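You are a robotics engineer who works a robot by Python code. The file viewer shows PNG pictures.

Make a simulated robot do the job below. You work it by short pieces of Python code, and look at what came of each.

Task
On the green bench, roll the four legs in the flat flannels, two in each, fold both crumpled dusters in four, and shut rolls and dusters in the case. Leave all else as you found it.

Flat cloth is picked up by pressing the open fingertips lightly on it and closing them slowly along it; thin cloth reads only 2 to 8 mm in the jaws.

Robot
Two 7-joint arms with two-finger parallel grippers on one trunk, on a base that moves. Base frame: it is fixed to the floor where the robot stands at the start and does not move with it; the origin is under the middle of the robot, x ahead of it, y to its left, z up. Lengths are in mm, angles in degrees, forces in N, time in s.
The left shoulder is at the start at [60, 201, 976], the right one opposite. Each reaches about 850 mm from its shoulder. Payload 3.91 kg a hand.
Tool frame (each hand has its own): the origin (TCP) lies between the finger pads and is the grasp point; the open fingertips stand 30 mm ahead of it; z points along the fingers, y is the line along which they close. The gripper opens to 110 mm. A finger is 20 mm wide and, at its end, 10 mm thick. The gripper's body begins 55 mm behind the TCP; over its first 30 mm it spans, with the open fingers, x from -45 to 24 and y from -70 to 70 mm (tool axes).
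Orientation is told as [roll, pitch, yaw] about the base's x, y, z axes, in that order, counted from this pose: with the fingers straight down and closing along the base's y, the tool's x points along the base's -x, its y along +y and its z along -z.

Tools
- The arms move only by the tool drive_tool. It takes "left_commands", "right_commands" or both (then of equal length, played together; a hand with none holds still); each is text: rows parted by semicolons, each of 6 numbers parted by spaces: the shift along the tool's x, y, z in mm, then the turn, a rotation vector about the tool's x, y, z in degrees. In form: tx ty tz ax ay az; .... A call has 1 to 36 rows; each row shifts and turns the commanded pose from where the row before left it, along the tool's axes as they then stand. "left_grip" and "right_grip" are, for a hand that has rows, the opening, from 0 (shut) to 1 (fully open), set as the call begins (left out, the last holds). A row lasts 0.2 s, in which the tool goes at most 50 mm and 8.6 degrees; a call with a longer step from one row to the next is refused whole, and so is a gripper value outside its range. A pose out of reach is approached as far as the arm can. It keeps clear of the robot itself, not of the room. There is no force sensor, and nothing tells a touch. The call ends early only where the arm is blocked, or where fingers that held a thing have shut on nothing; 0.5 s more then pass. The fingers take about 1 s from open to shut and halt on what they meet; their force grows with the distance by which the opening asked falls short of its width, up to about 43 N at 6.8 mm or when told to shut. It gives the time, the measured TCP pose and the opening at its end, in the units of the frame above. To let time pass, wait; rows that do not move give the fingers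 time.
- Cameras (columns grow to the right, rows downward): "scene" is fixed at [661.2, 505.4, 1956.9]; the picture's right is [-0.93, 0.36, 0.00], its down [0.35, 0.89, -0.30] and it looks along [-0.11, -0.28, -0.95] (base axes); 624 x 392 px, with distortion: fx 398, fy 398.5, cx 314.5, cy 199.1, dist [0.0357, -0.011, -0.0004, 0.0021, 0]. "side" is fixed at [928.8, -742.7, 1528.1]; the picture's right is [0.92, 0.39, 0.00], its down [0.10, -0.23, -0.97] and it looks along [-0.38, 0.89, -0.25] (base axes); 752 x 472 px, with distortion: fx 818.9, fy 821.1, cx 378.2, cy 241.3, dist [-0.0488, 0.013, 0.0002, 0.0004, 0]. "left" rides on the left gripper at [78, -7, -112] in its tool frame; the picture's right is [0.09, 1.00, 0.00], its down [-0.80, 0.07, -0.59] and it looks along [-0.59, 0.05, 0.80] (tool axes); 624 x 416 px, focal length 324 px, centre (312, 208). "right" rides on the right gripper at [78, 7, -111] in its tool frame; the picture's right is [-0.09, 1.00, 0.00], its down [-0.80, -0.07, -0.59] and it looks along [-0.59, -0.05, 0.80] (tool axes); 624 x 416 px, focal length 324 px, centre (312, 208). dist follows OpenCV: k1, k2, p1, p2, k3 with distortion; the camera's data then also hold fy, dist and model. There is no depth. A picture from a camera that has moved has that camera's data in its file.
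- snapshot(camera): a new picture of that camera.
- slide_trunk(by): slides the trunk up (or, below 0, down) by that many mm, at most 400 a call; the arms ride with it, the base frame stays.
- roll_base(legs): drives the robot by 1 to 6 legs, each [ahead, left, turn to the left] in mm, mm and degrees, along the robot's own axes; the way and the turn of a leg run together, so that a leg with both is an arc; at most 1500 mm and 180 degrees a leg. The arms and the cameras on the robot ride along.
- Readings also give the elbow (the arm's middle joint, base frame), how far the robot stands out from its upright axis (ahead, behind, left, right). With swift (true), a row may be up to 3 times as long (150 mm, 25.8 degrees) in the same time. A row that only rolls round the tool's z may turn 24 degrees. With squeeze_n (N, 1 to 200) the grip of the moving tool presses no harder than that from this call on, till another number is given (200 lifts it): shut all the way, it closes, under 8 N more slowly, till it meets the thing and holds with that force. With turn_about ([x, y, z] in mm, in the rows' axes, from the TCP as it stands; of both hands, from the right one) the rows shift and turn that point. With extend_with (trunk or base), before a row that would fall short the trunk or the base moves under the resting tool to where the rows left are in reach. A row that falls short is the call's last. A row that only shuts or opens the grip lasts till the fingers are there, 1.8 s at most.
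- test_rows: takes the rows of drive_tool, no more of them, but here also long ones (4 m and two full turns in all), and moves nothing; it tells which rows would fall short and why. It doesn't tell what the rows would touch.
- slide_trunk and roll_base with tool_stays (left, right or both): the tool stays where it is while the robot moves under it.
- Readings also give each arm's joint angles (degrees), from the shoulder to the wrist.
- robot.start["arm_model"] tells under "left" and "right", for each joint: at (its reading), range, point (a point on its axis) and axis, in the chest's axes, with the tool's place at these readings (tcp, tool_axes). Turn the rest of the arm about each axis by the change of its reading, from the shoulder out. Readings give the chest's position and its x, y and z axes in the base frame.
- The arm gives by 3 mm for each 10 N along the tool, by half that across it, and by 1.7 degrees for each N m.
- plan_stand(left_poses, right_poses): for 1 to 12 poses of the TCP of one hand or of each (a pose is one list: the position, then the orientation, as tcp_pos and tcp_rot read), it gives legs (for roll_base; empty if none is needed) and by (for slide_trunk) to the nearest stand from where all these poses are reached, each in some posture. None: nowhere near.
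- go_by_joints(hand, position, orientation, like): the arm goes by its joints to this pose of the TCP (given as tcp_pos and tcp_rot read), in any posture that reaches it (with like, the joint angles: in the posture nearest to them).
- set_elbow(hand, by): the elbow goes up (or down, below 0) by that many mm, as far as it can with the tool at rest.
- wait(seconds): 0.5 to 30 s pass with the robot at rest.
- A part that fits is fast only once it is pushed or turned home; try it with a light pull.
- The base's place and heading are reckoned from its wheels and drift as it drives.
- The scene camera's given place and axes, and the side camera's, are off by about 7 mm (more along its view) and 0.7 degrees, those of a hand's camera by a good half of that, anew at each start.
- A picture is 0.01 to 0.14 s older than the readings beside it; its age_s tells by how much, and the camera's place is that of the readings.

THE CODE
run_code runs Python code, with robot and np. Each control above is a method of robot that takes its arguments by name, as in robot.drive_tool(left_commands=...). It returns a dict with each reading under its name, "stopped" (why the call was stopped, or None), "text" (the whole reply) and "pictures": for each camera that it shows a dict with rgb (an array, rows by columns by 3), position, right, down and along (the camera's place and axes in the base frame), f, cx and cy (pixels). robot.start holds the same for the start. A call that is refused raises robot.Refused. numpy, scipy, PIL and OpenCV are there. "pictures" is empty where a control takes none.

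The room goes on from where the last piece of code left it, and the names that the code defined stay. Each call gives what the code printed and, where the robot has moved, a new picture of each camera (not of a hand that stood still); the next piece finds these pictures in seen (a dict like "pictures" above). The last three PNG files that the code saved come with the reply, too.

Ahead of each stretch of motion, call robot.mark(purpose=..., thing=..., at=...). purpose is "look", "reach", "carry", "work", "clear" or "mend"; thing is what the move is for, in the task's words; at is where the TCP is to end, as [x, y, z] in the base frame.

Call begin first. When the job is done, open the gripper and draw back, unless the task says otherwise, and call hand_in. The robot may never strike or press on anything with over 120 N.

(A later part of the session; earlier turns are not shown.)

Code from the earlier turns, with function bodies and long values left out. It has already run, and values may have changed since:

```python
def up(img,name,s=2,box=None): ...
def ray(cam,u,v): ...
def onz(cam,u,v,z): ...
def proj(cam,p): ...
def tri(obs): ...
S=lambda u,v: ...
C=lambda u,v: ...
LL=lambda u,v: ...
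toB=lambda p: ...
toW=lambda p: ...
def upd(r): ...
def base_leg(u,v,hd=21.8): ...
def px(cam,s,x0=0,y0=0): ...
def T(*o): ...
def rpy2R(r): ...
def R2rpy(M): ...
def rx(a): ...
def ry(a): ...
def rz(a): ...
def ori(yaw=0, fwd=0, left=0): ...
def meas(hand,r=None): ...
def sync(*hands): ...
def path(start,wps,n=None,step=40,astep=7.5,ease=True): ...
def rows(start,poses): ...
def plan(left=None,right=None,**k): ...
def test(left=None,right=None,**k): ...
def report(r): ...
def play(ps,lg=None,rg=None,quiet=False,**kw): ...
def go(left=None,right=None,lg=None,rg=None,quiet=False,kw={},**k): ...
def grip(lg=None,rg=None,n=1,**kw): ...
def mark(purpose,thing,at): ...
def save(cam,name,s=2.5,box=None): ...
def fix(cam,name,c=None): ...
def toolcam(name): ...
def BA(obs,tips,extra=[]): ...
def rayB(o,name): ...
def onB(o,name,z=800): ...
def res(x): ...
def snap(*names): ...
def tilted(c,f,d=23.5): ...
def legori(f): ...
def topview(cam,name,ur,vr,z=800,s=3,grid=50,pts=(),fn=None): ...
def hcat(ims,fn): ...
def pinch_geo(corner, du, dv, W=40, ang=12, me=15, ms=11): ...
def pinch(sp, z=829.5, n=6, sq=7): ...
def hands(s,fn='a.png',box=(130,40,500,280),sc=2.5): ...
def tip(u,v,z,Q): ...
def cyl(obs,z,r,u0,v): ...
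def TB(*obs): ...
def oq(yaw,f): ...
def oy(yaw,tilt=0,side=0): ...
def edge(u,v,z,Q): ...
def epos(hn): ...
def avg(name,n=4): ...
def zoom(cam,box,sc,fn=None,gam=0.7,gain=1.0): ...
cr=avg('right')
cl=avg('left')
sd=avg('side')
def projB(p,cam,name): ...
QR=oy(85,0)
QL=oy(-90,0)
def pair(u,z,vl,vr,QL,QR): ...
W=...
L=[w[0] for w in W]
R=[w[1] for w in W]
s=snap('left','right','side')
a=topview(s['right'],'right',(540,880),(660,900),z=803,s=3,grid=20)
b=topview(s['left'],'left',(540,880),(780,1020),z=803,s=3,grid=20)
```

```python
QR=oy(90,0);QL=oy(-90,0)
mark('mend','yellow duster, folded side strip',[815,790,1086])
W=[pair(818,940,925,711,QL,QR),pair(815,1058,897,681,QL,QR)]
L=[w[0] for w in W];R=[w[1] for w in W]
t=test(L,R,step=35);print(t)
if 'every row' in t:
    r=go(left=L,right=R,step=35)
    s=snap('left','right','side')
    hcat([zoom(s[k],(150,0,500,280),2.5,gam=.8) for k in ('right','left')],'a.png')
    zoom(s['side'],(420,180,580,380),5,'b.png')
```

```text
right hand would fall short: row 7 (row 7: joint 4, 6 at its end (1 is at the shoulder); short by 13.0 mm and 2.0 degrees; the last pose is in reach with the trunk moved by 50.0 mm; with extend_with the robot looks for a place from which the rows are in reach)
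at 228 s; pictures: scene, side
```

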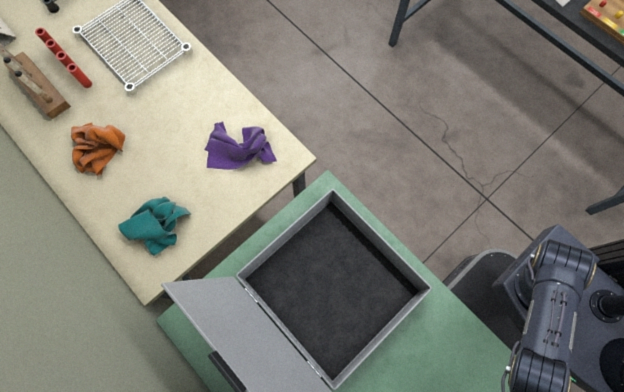

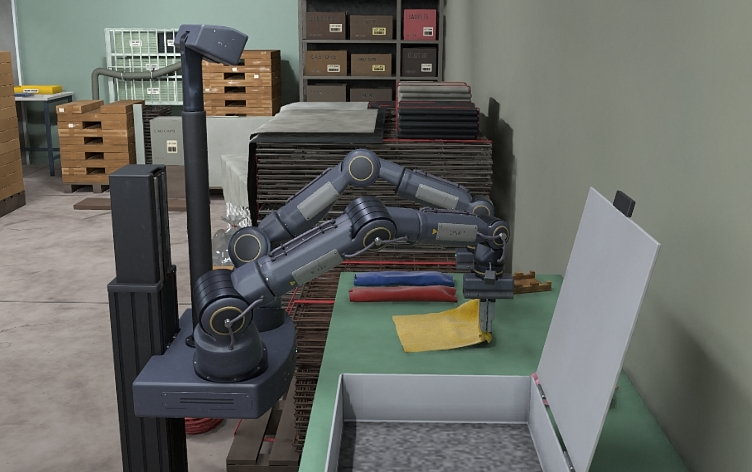

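```python
def PQ(f,yl=-90,yr=90): return ori(yl,f),ori(yr,f)
W=[pair(818,940,925,711,*PQ(9)),pair(820,1056,897,681,*PQ(20))]
L=[w[0] for w in W];R=[w[1] for w in W]
t=test(L,R,step=35);print(t)
if 'every row' in t:
    r=go(left=L,right=R,step=35)
    s=snap('left','right','side')
    hcat([zoom(s[k],(150,0,500,280),2.5,gam=.8) for k in ('right','left')],'a.png')
    zoom(s['side'],(420,180,580,380),5,'b.png')
```

```text
every row is in reach
t=230.1 stopped=None
 left p=[ 809.9  896.9 1084.5] err=[ 0.1 -0.1  0.3] aerr=0.0 grip=2.6 q=[-25  36 -18  56 -13  74 -79] elb=[ 430  951 1261]
 right p=[ 808.6  681.  1084.2] err=[-1.1  0.   0. ] aerr=0.3 grip=2.2 q=[-24  44   7  48 -32  80 -62] elb=[ 462  538 1236]
at 230 s; pictures: scene, right, left, side, a.png, b.png
```

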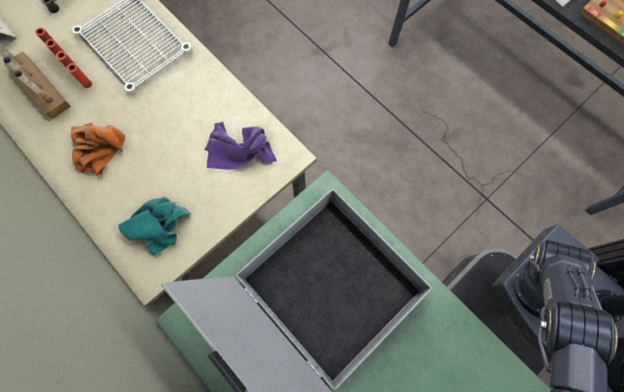

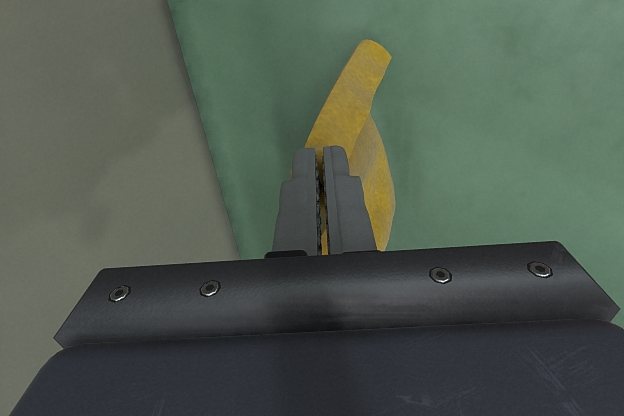

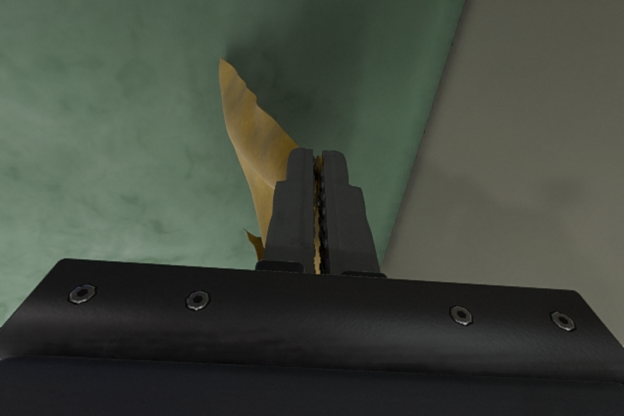

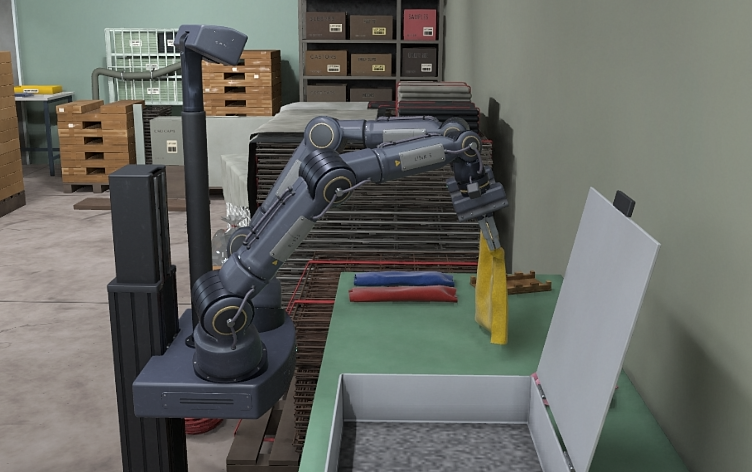

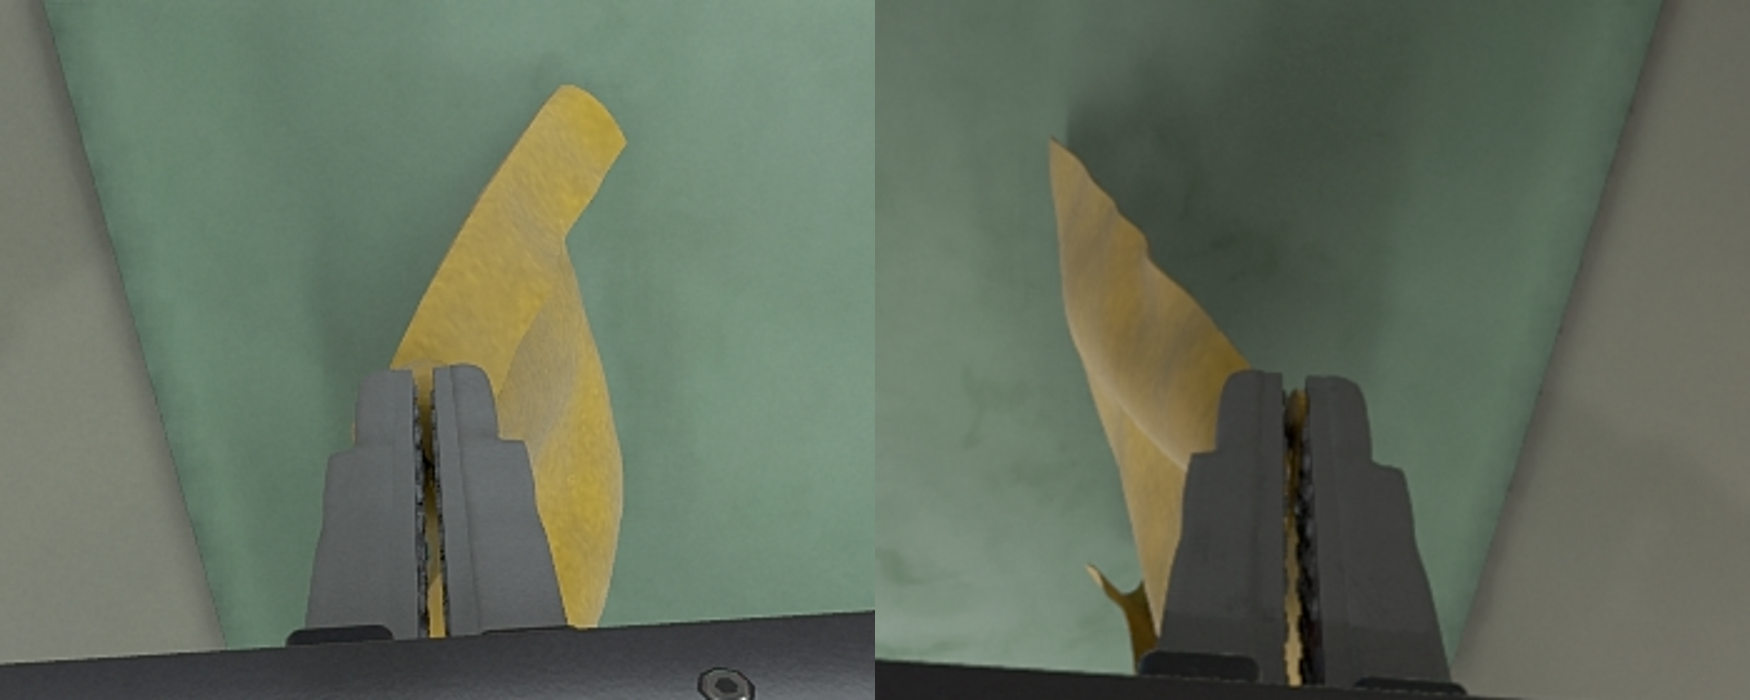

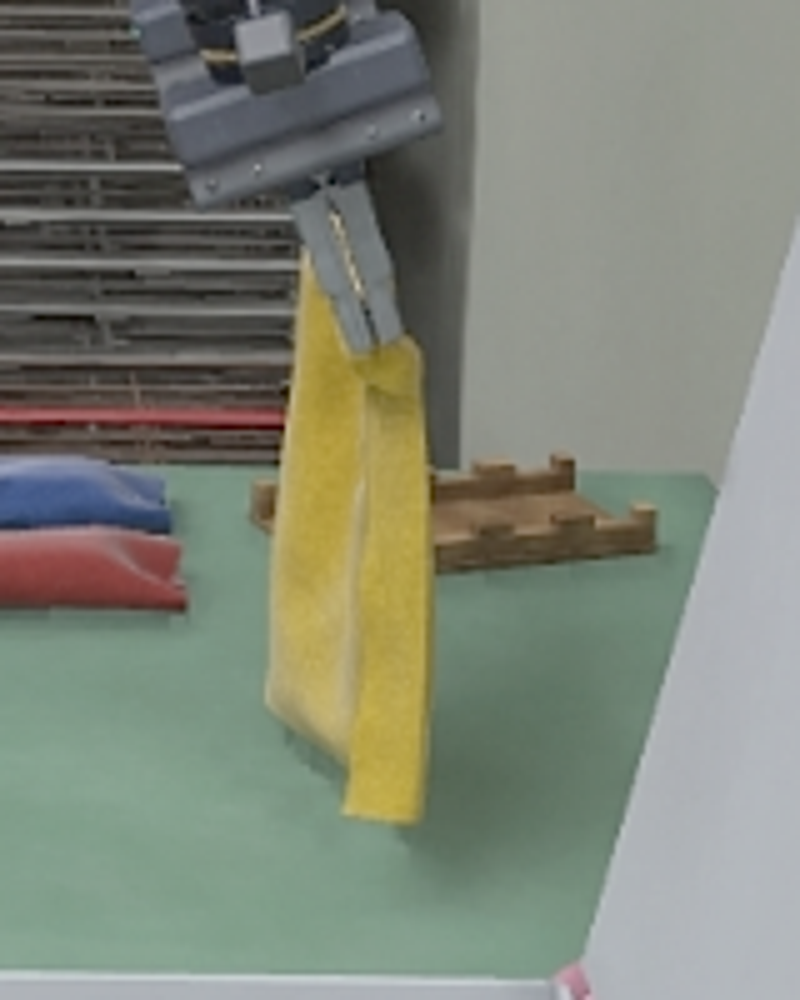

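```python
print(TB(('left',(s['left'],219.5,56)),('side',(s['side'],473.5,321))))
print(TB(('right',(s['right'],392,57)),('side',(s['side'],488.5,342.5))))
print(TB(('left',(s['left'],245,230)),('side',(s['side'],488.5,342.5))))
```

```text
(array([806.1, 889.2, 807.5]), [2.9, 2.9])
(array([817.1, 680.8, 834.3]), [2.0, 2.0])
(array([818.3, 676.1, 836.8]), [3.9, 3.9])
at 230 s; pictures: none, as the robot has not moved
```

```python
mark('work','yellow duster, lay it flat',[545,857,875])
Rr=[(778,706,1032,19),(728,742,992,16),(660,752,928,10),(595,752,870,4),(555,752,845,0)]
Ll=[(774,921,1047,19),(718,956,1007,16),(645,965,938,10),(577,965,874,4),(535,965,845,0)]
R=[tip(u,v,z,ori(90,f)) for u,v,z,f in Rr];L=[tip(u,v,z,ori(-90,f)) for u,v,z,f in Ll]
t=test(L,R,step=24);print(t)
def look2(ur,vl,vr,sb,sc=3,z=803,ss=7):
    s=snap('left','right','side')
    a=topview(s['right'],'right',ur,vr,z=z,s=sc,grid=20)
    b=topview(s['left'],'left',ur,vl,z=z,s=sc,grid=20)
    hcat([b,a],'a.png');zoom(s['side'],sb,ss,'b.png',gam=.9);return s
if 'every row' in t:
    r=go(left=L,right=R,step=24)
    s=look2((490,830),(790,1030),(670,910),(340,260,540,380))
```

```text
every row is in reach
t=235.0 stopped=None
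 left p=[535.  965.5 875.5] err=[0.  0.5 0.5] aerr=0.2 grip=2.9 q=[-21  12 -22 125 -22  46 -74] elb=[ 314 1027 1295]
 right p=[554.2 751.9 874. ] err=[-0.8 -0.1 -1. ] aerr=0.3 grip=2.2 q=[-30  37  12 107 -28  54 -30] elb=[ 423  535 1264]
at 235 s; pictures: scene, right, left, side, a.png, b.png
```

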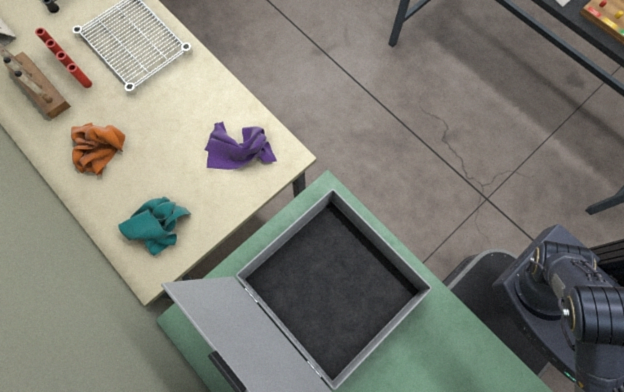

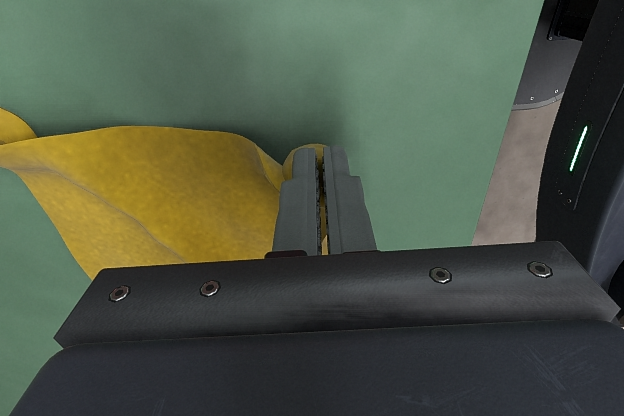

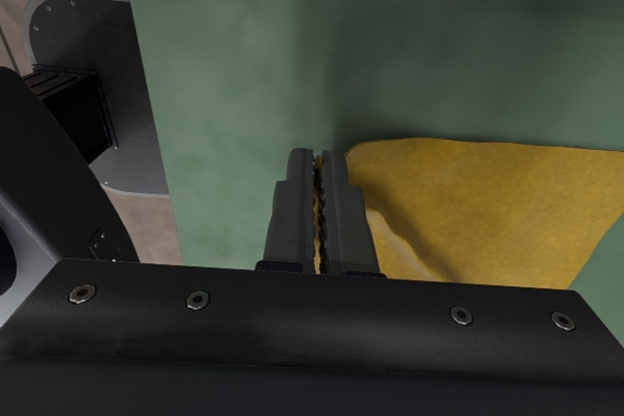

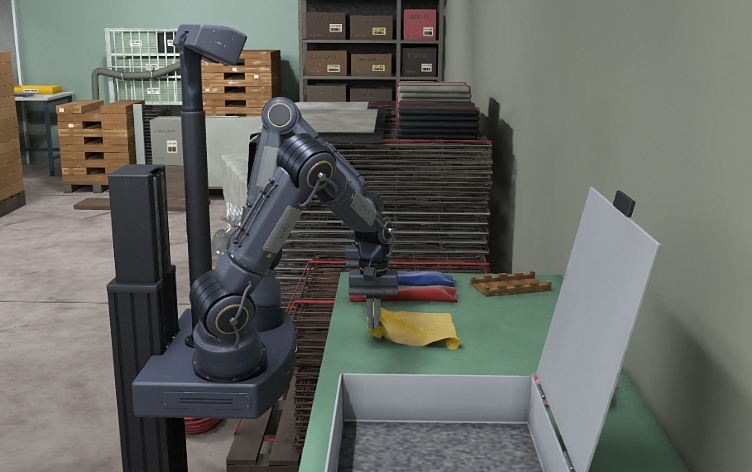

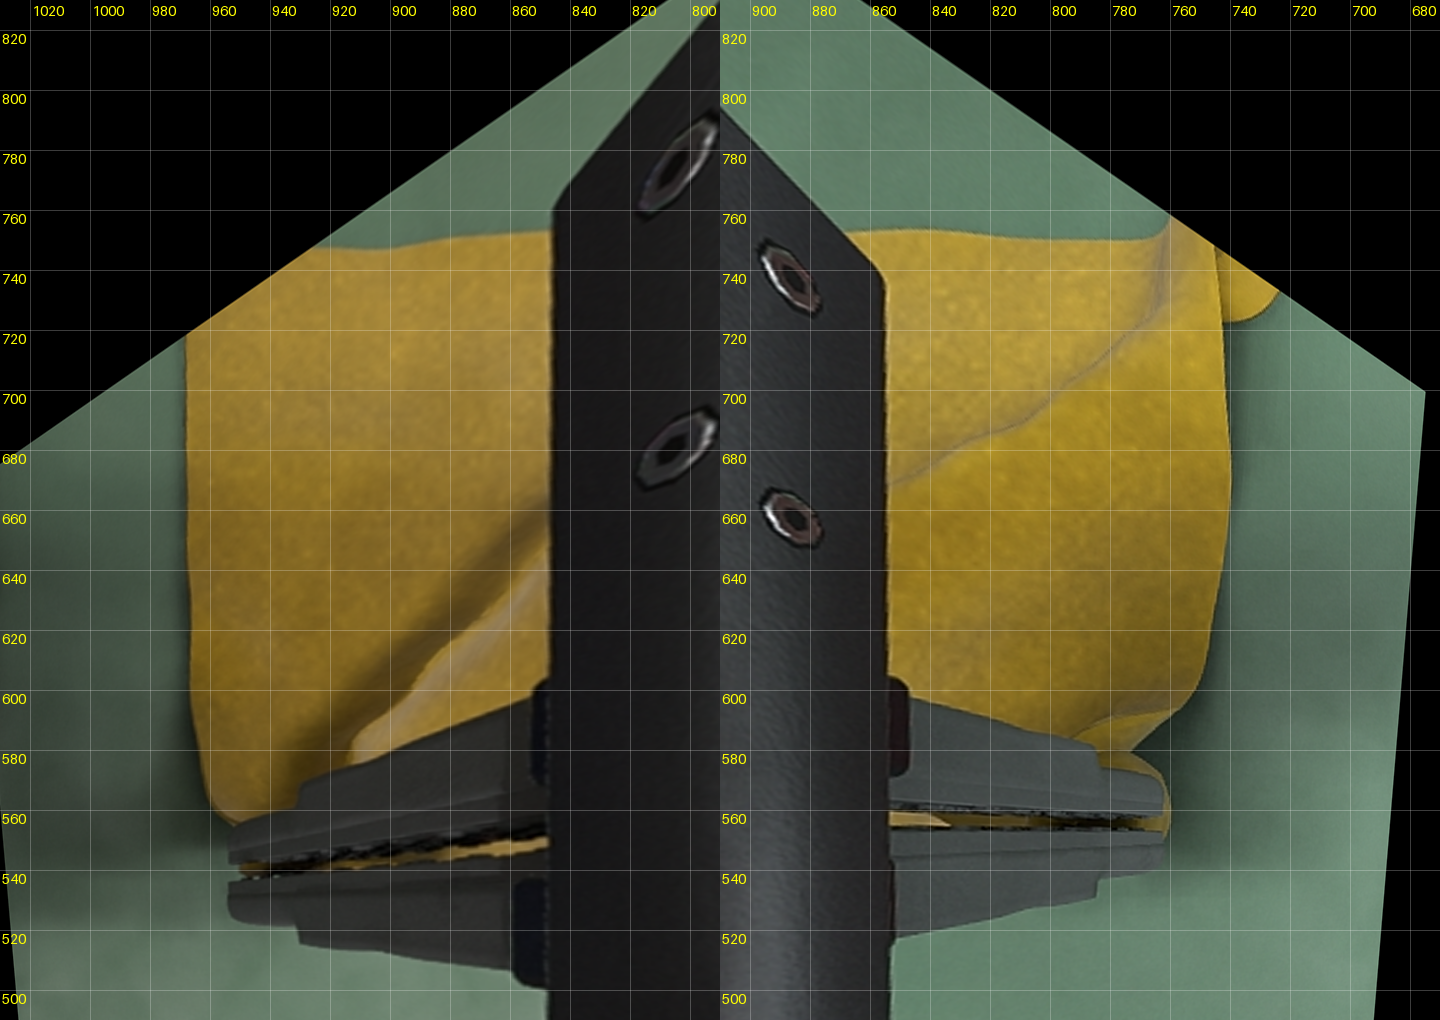

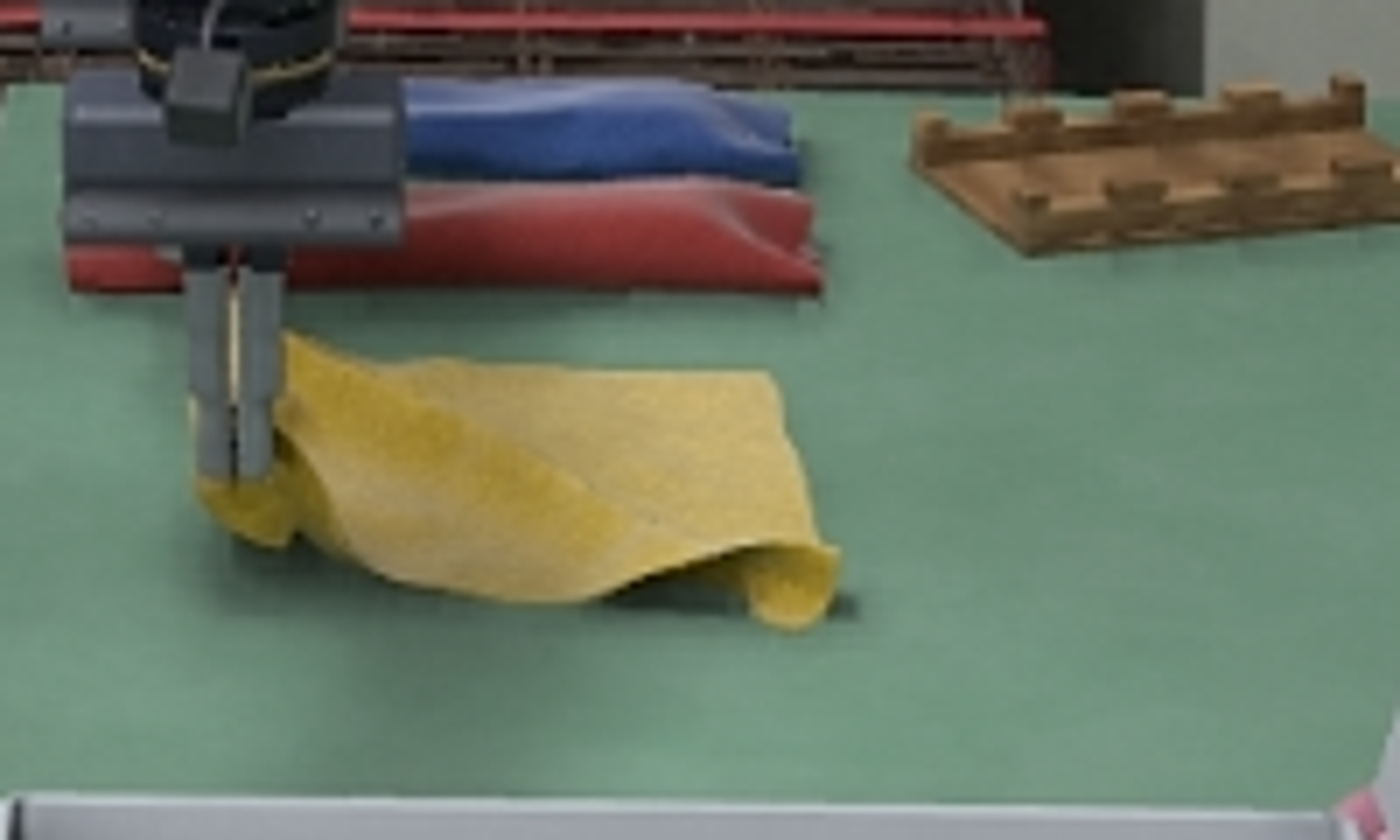

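```python
mark('work','yellow duster, lay it flat',[500,860,845])
L=[tip(497,972,816,ori(-90,0))];R=[tip(503,745,816,ori(70,0))]
t=test(L,R,step=15);print(t)
if 'every row' in t:
    r=go(left=L,right=R,step=15)
    s=look2((450,790),(790,1030),(670,910),(340,260,540,380))
```

```text
every row is in reach
t=236.5 stopped=None
 left p=[496.6 971.1 845.8] err=[-0.4 -0.9 -0.2] aerr=0.1 grip=2.9 q=[-19  11 -23 133 -26  39 -72] elb=[ 310 1031 1295]
 right p=[502.4 745.5 845.8] err=[-0.6  0.5 -0.2] aerr=0.5 grip=2.2 q=[-36  36   6 118 -27  44  -7] elb=[ 404  548 1275]
at 236 s; pictures: scene, right, left, side, a.png, b.png
```

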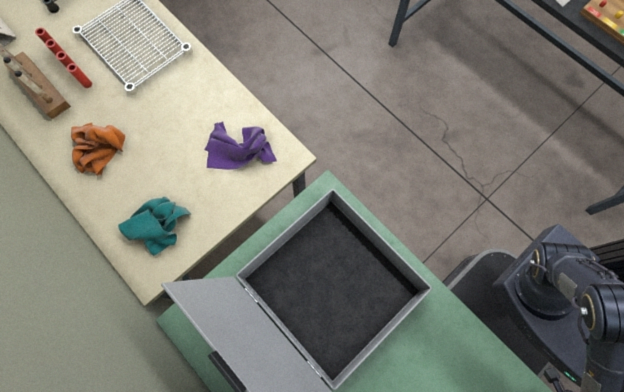

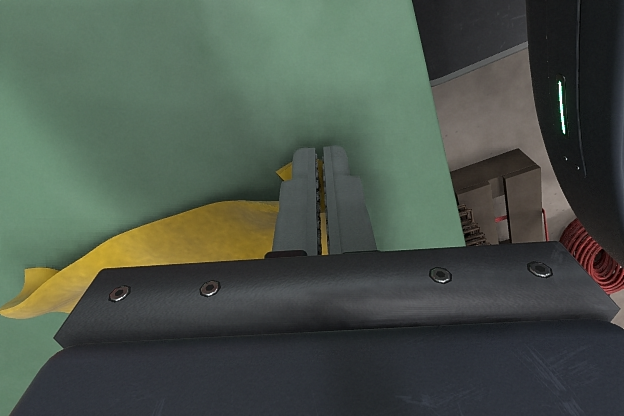

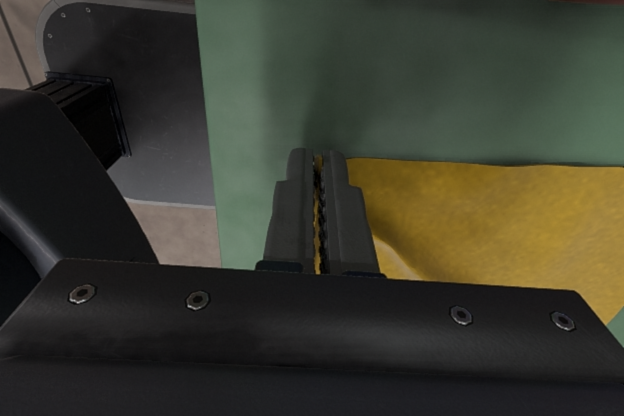

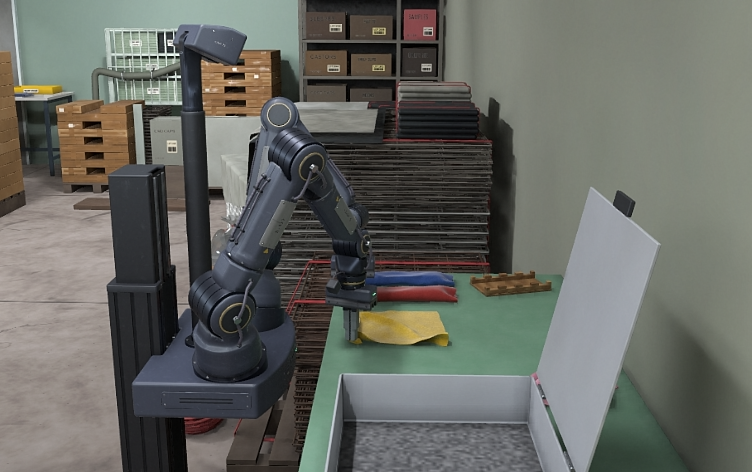

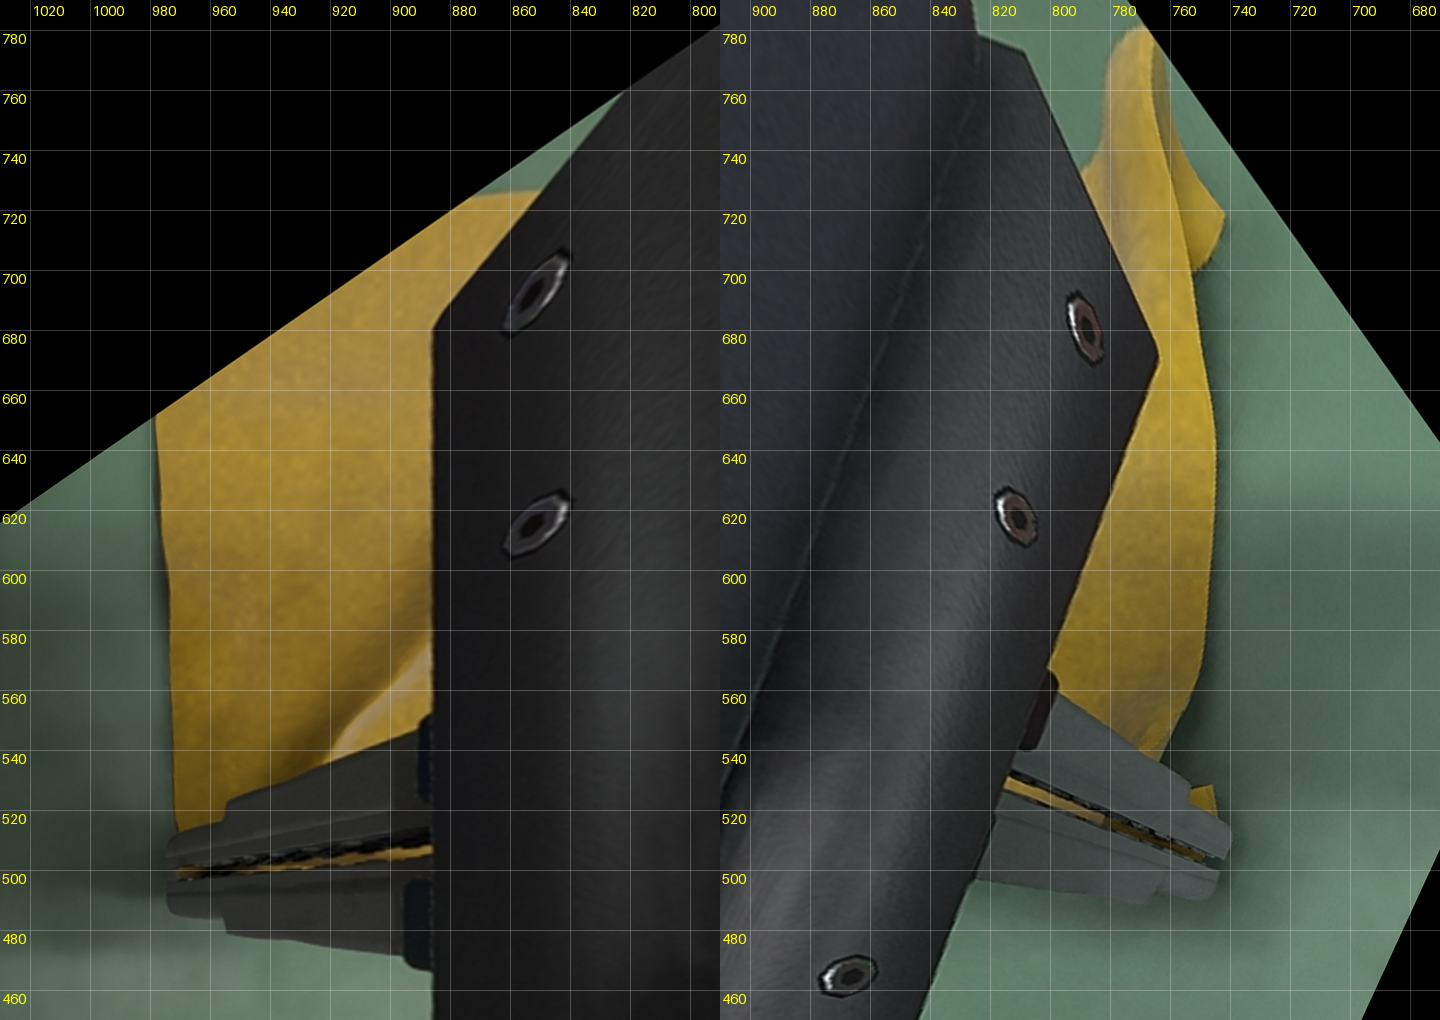

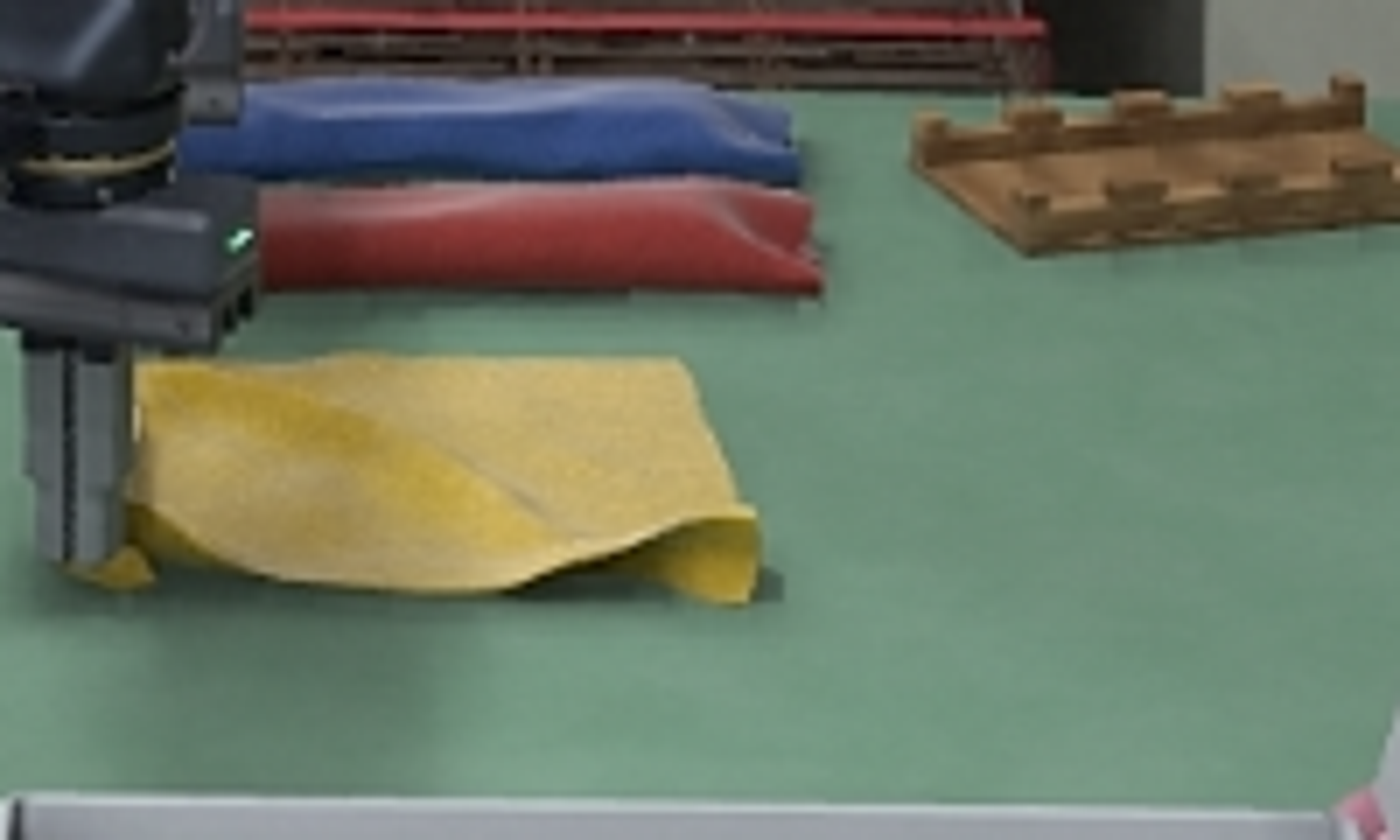

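```python
cr=avg('right');cl=avg('left');sd=avg('side',6)
zoom(cr,(0,140,340,340),5,'a.png',gam=1,gain=1.2)
zoom(cl,(300,130,624,340),5,'b.png',gam=1,gain=1.5)
zoom(sd,(340,300,460,355),14,'c.png',gam=1.3,gain=1.25)
for p in [(437.3,311.4),(446.5,346),(412,344.6)]: print(p,onB((sd,*p),'side',802))
print(TB(('right',(cr,24,269)),('side',(sd,446.5,345.7))))
```

```text
(437.3, 311.4) [717.7 972.5 802. ]
(446.5, 346) [725.4 737.6 802. ]
(412, 344.6) [645.5 744.9 802. ]
(array([725.7, 743.7, 799.7]), [0.6, 0.6])
at 236 s; pictures: a.png, b.png, c.png
```

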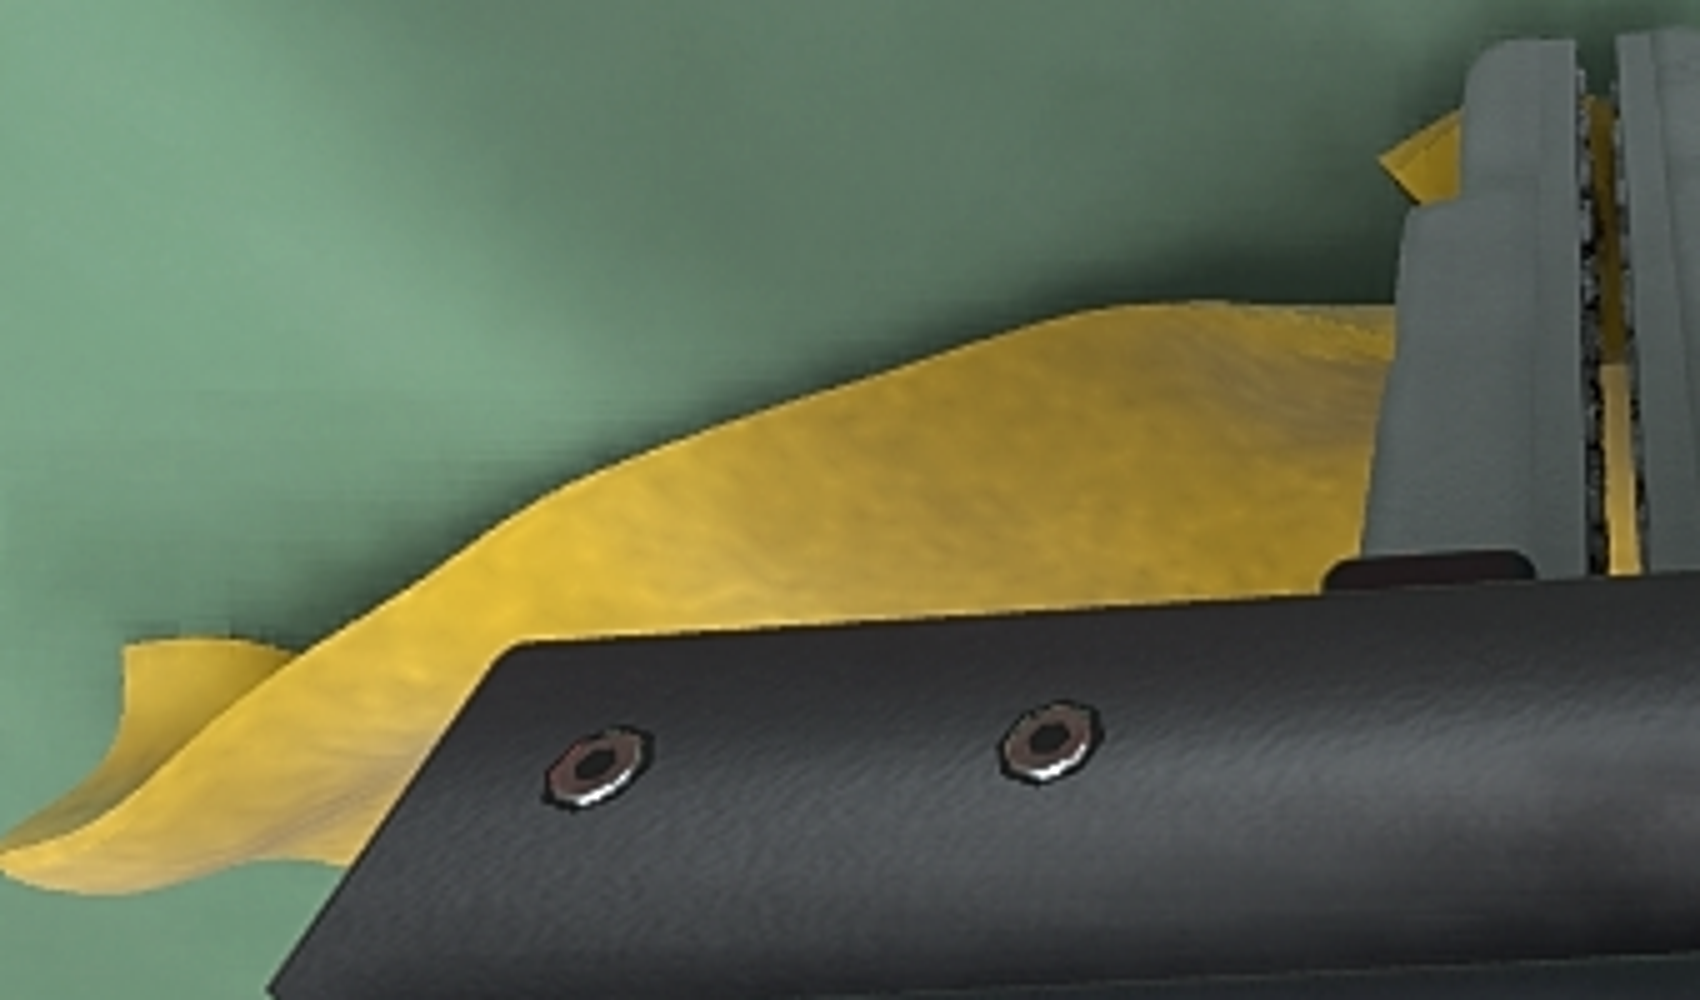

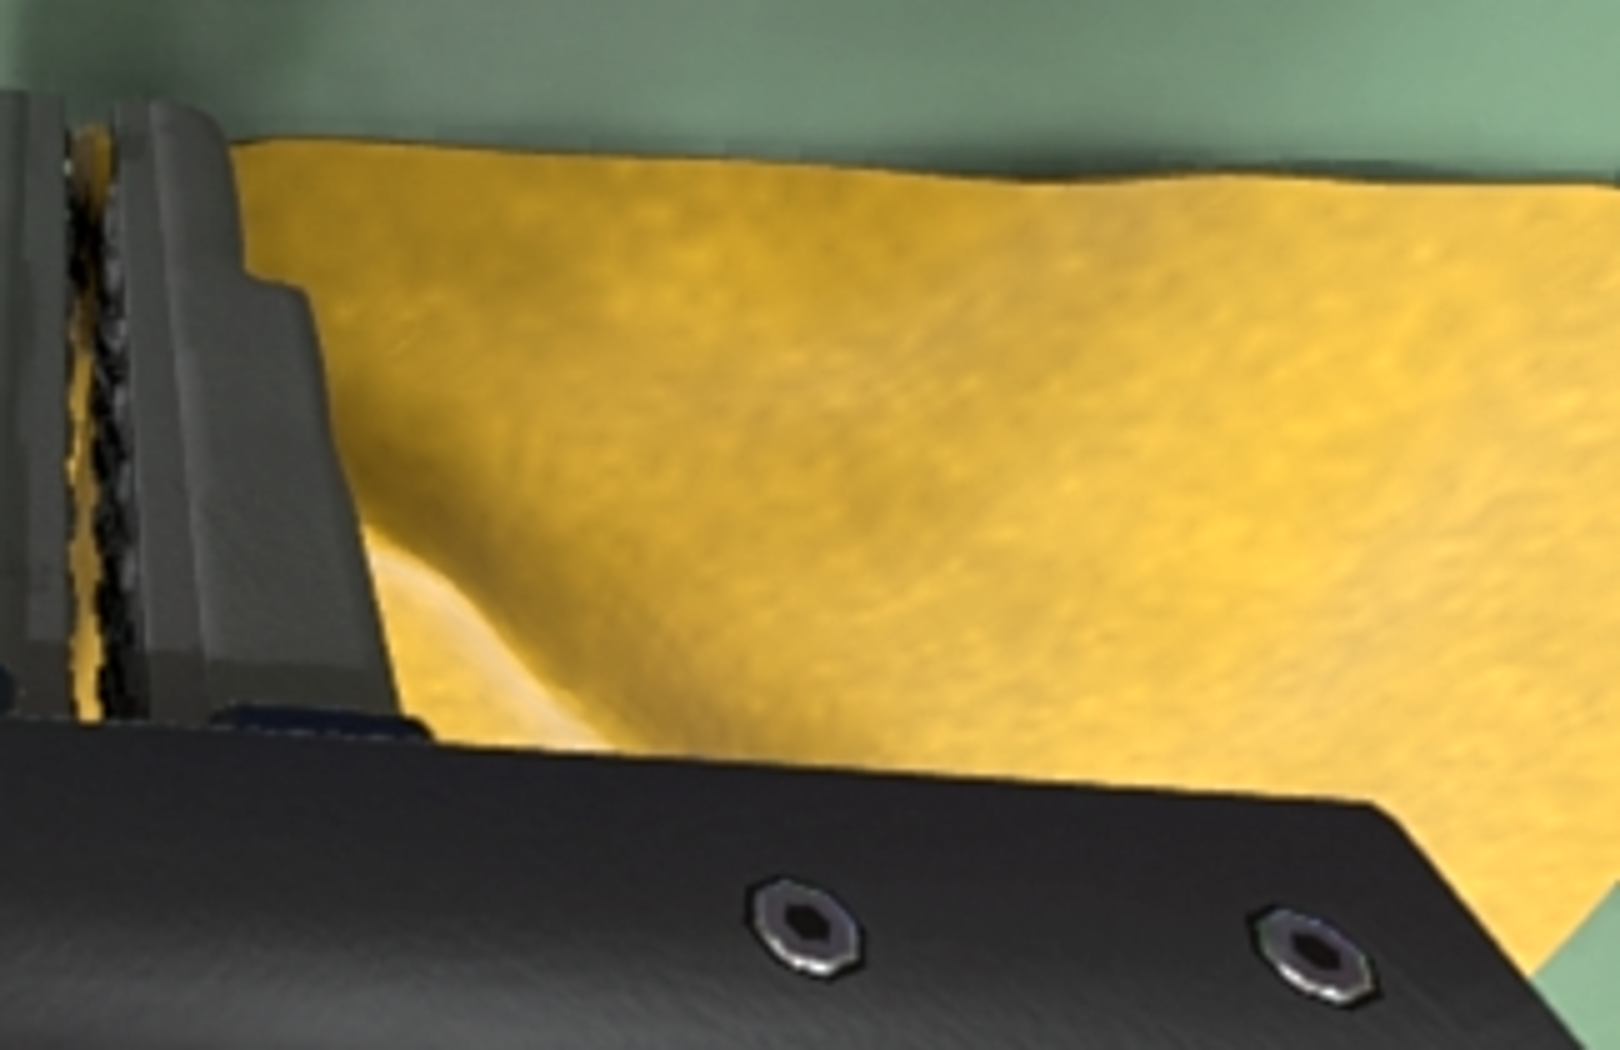

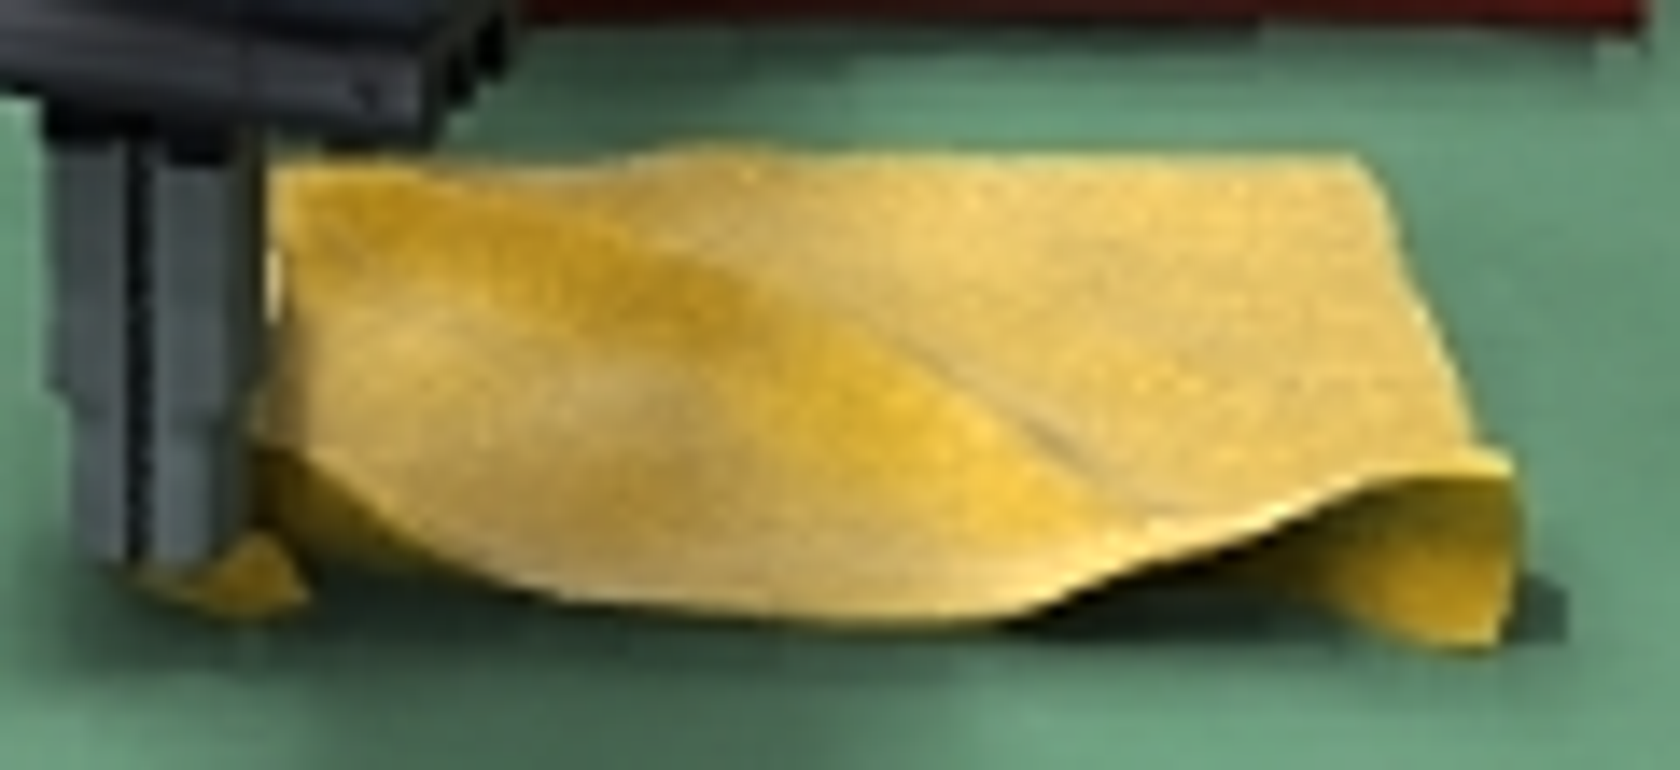

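```python
mark('mend','yellow duster, right corner',[510,740,885])
r=grip(None,40,n=1,squeeze_n=200)
r=go(right=[tip(510,738,860,ori(75,0))],step=25)
s=snap('left','right','side')
topview(s['right'],'right',(450,790),(660,900),z=803,s=4,grid=20,fn='a.png')
zoom(s['side'],(330,290,470,360),12,'b.png',gam=1.1,gain=1.2)
zoom(s['right'],(0,60,460,300),4,'c.png',gam=1,gain=1.2)
```

```text
t=237.2 stopped=None
 left p=[496.7 972.7 846.2] err=[-0.3  0.7  0.2] aerr=0.2 grip=2.6 q=[-19  11 -23 133 -26  39 -72] elb=[ 310 1031 1295]
 right p=[502.5 744.2 845.1] err=[-0.5 -0.8 -0.9] aerr=0.2 grip=40.3 q=[-37  36   6 117 -27  44  -6] elb=[ 405  549 1274]
t=238.3 stopped=None
 left p=[497.  972.4 846.3] err=[-0.   0.4  0.3] aerr=0.2 grip=2.6 q=[-19  11 -23 133 -26  39 -72] elb=[ 310 1031 1295]
 right p=[508.9 736.8 889.4] err=[-1.1 -1.2 -0.6] aerr=0.1 grip=40.3 q=[-34  30   9 115 -24  53 -15] elb=[ 385  521 1284]
at 238 s; pictures: scene, right, side, a.png, b.png, c.png
```

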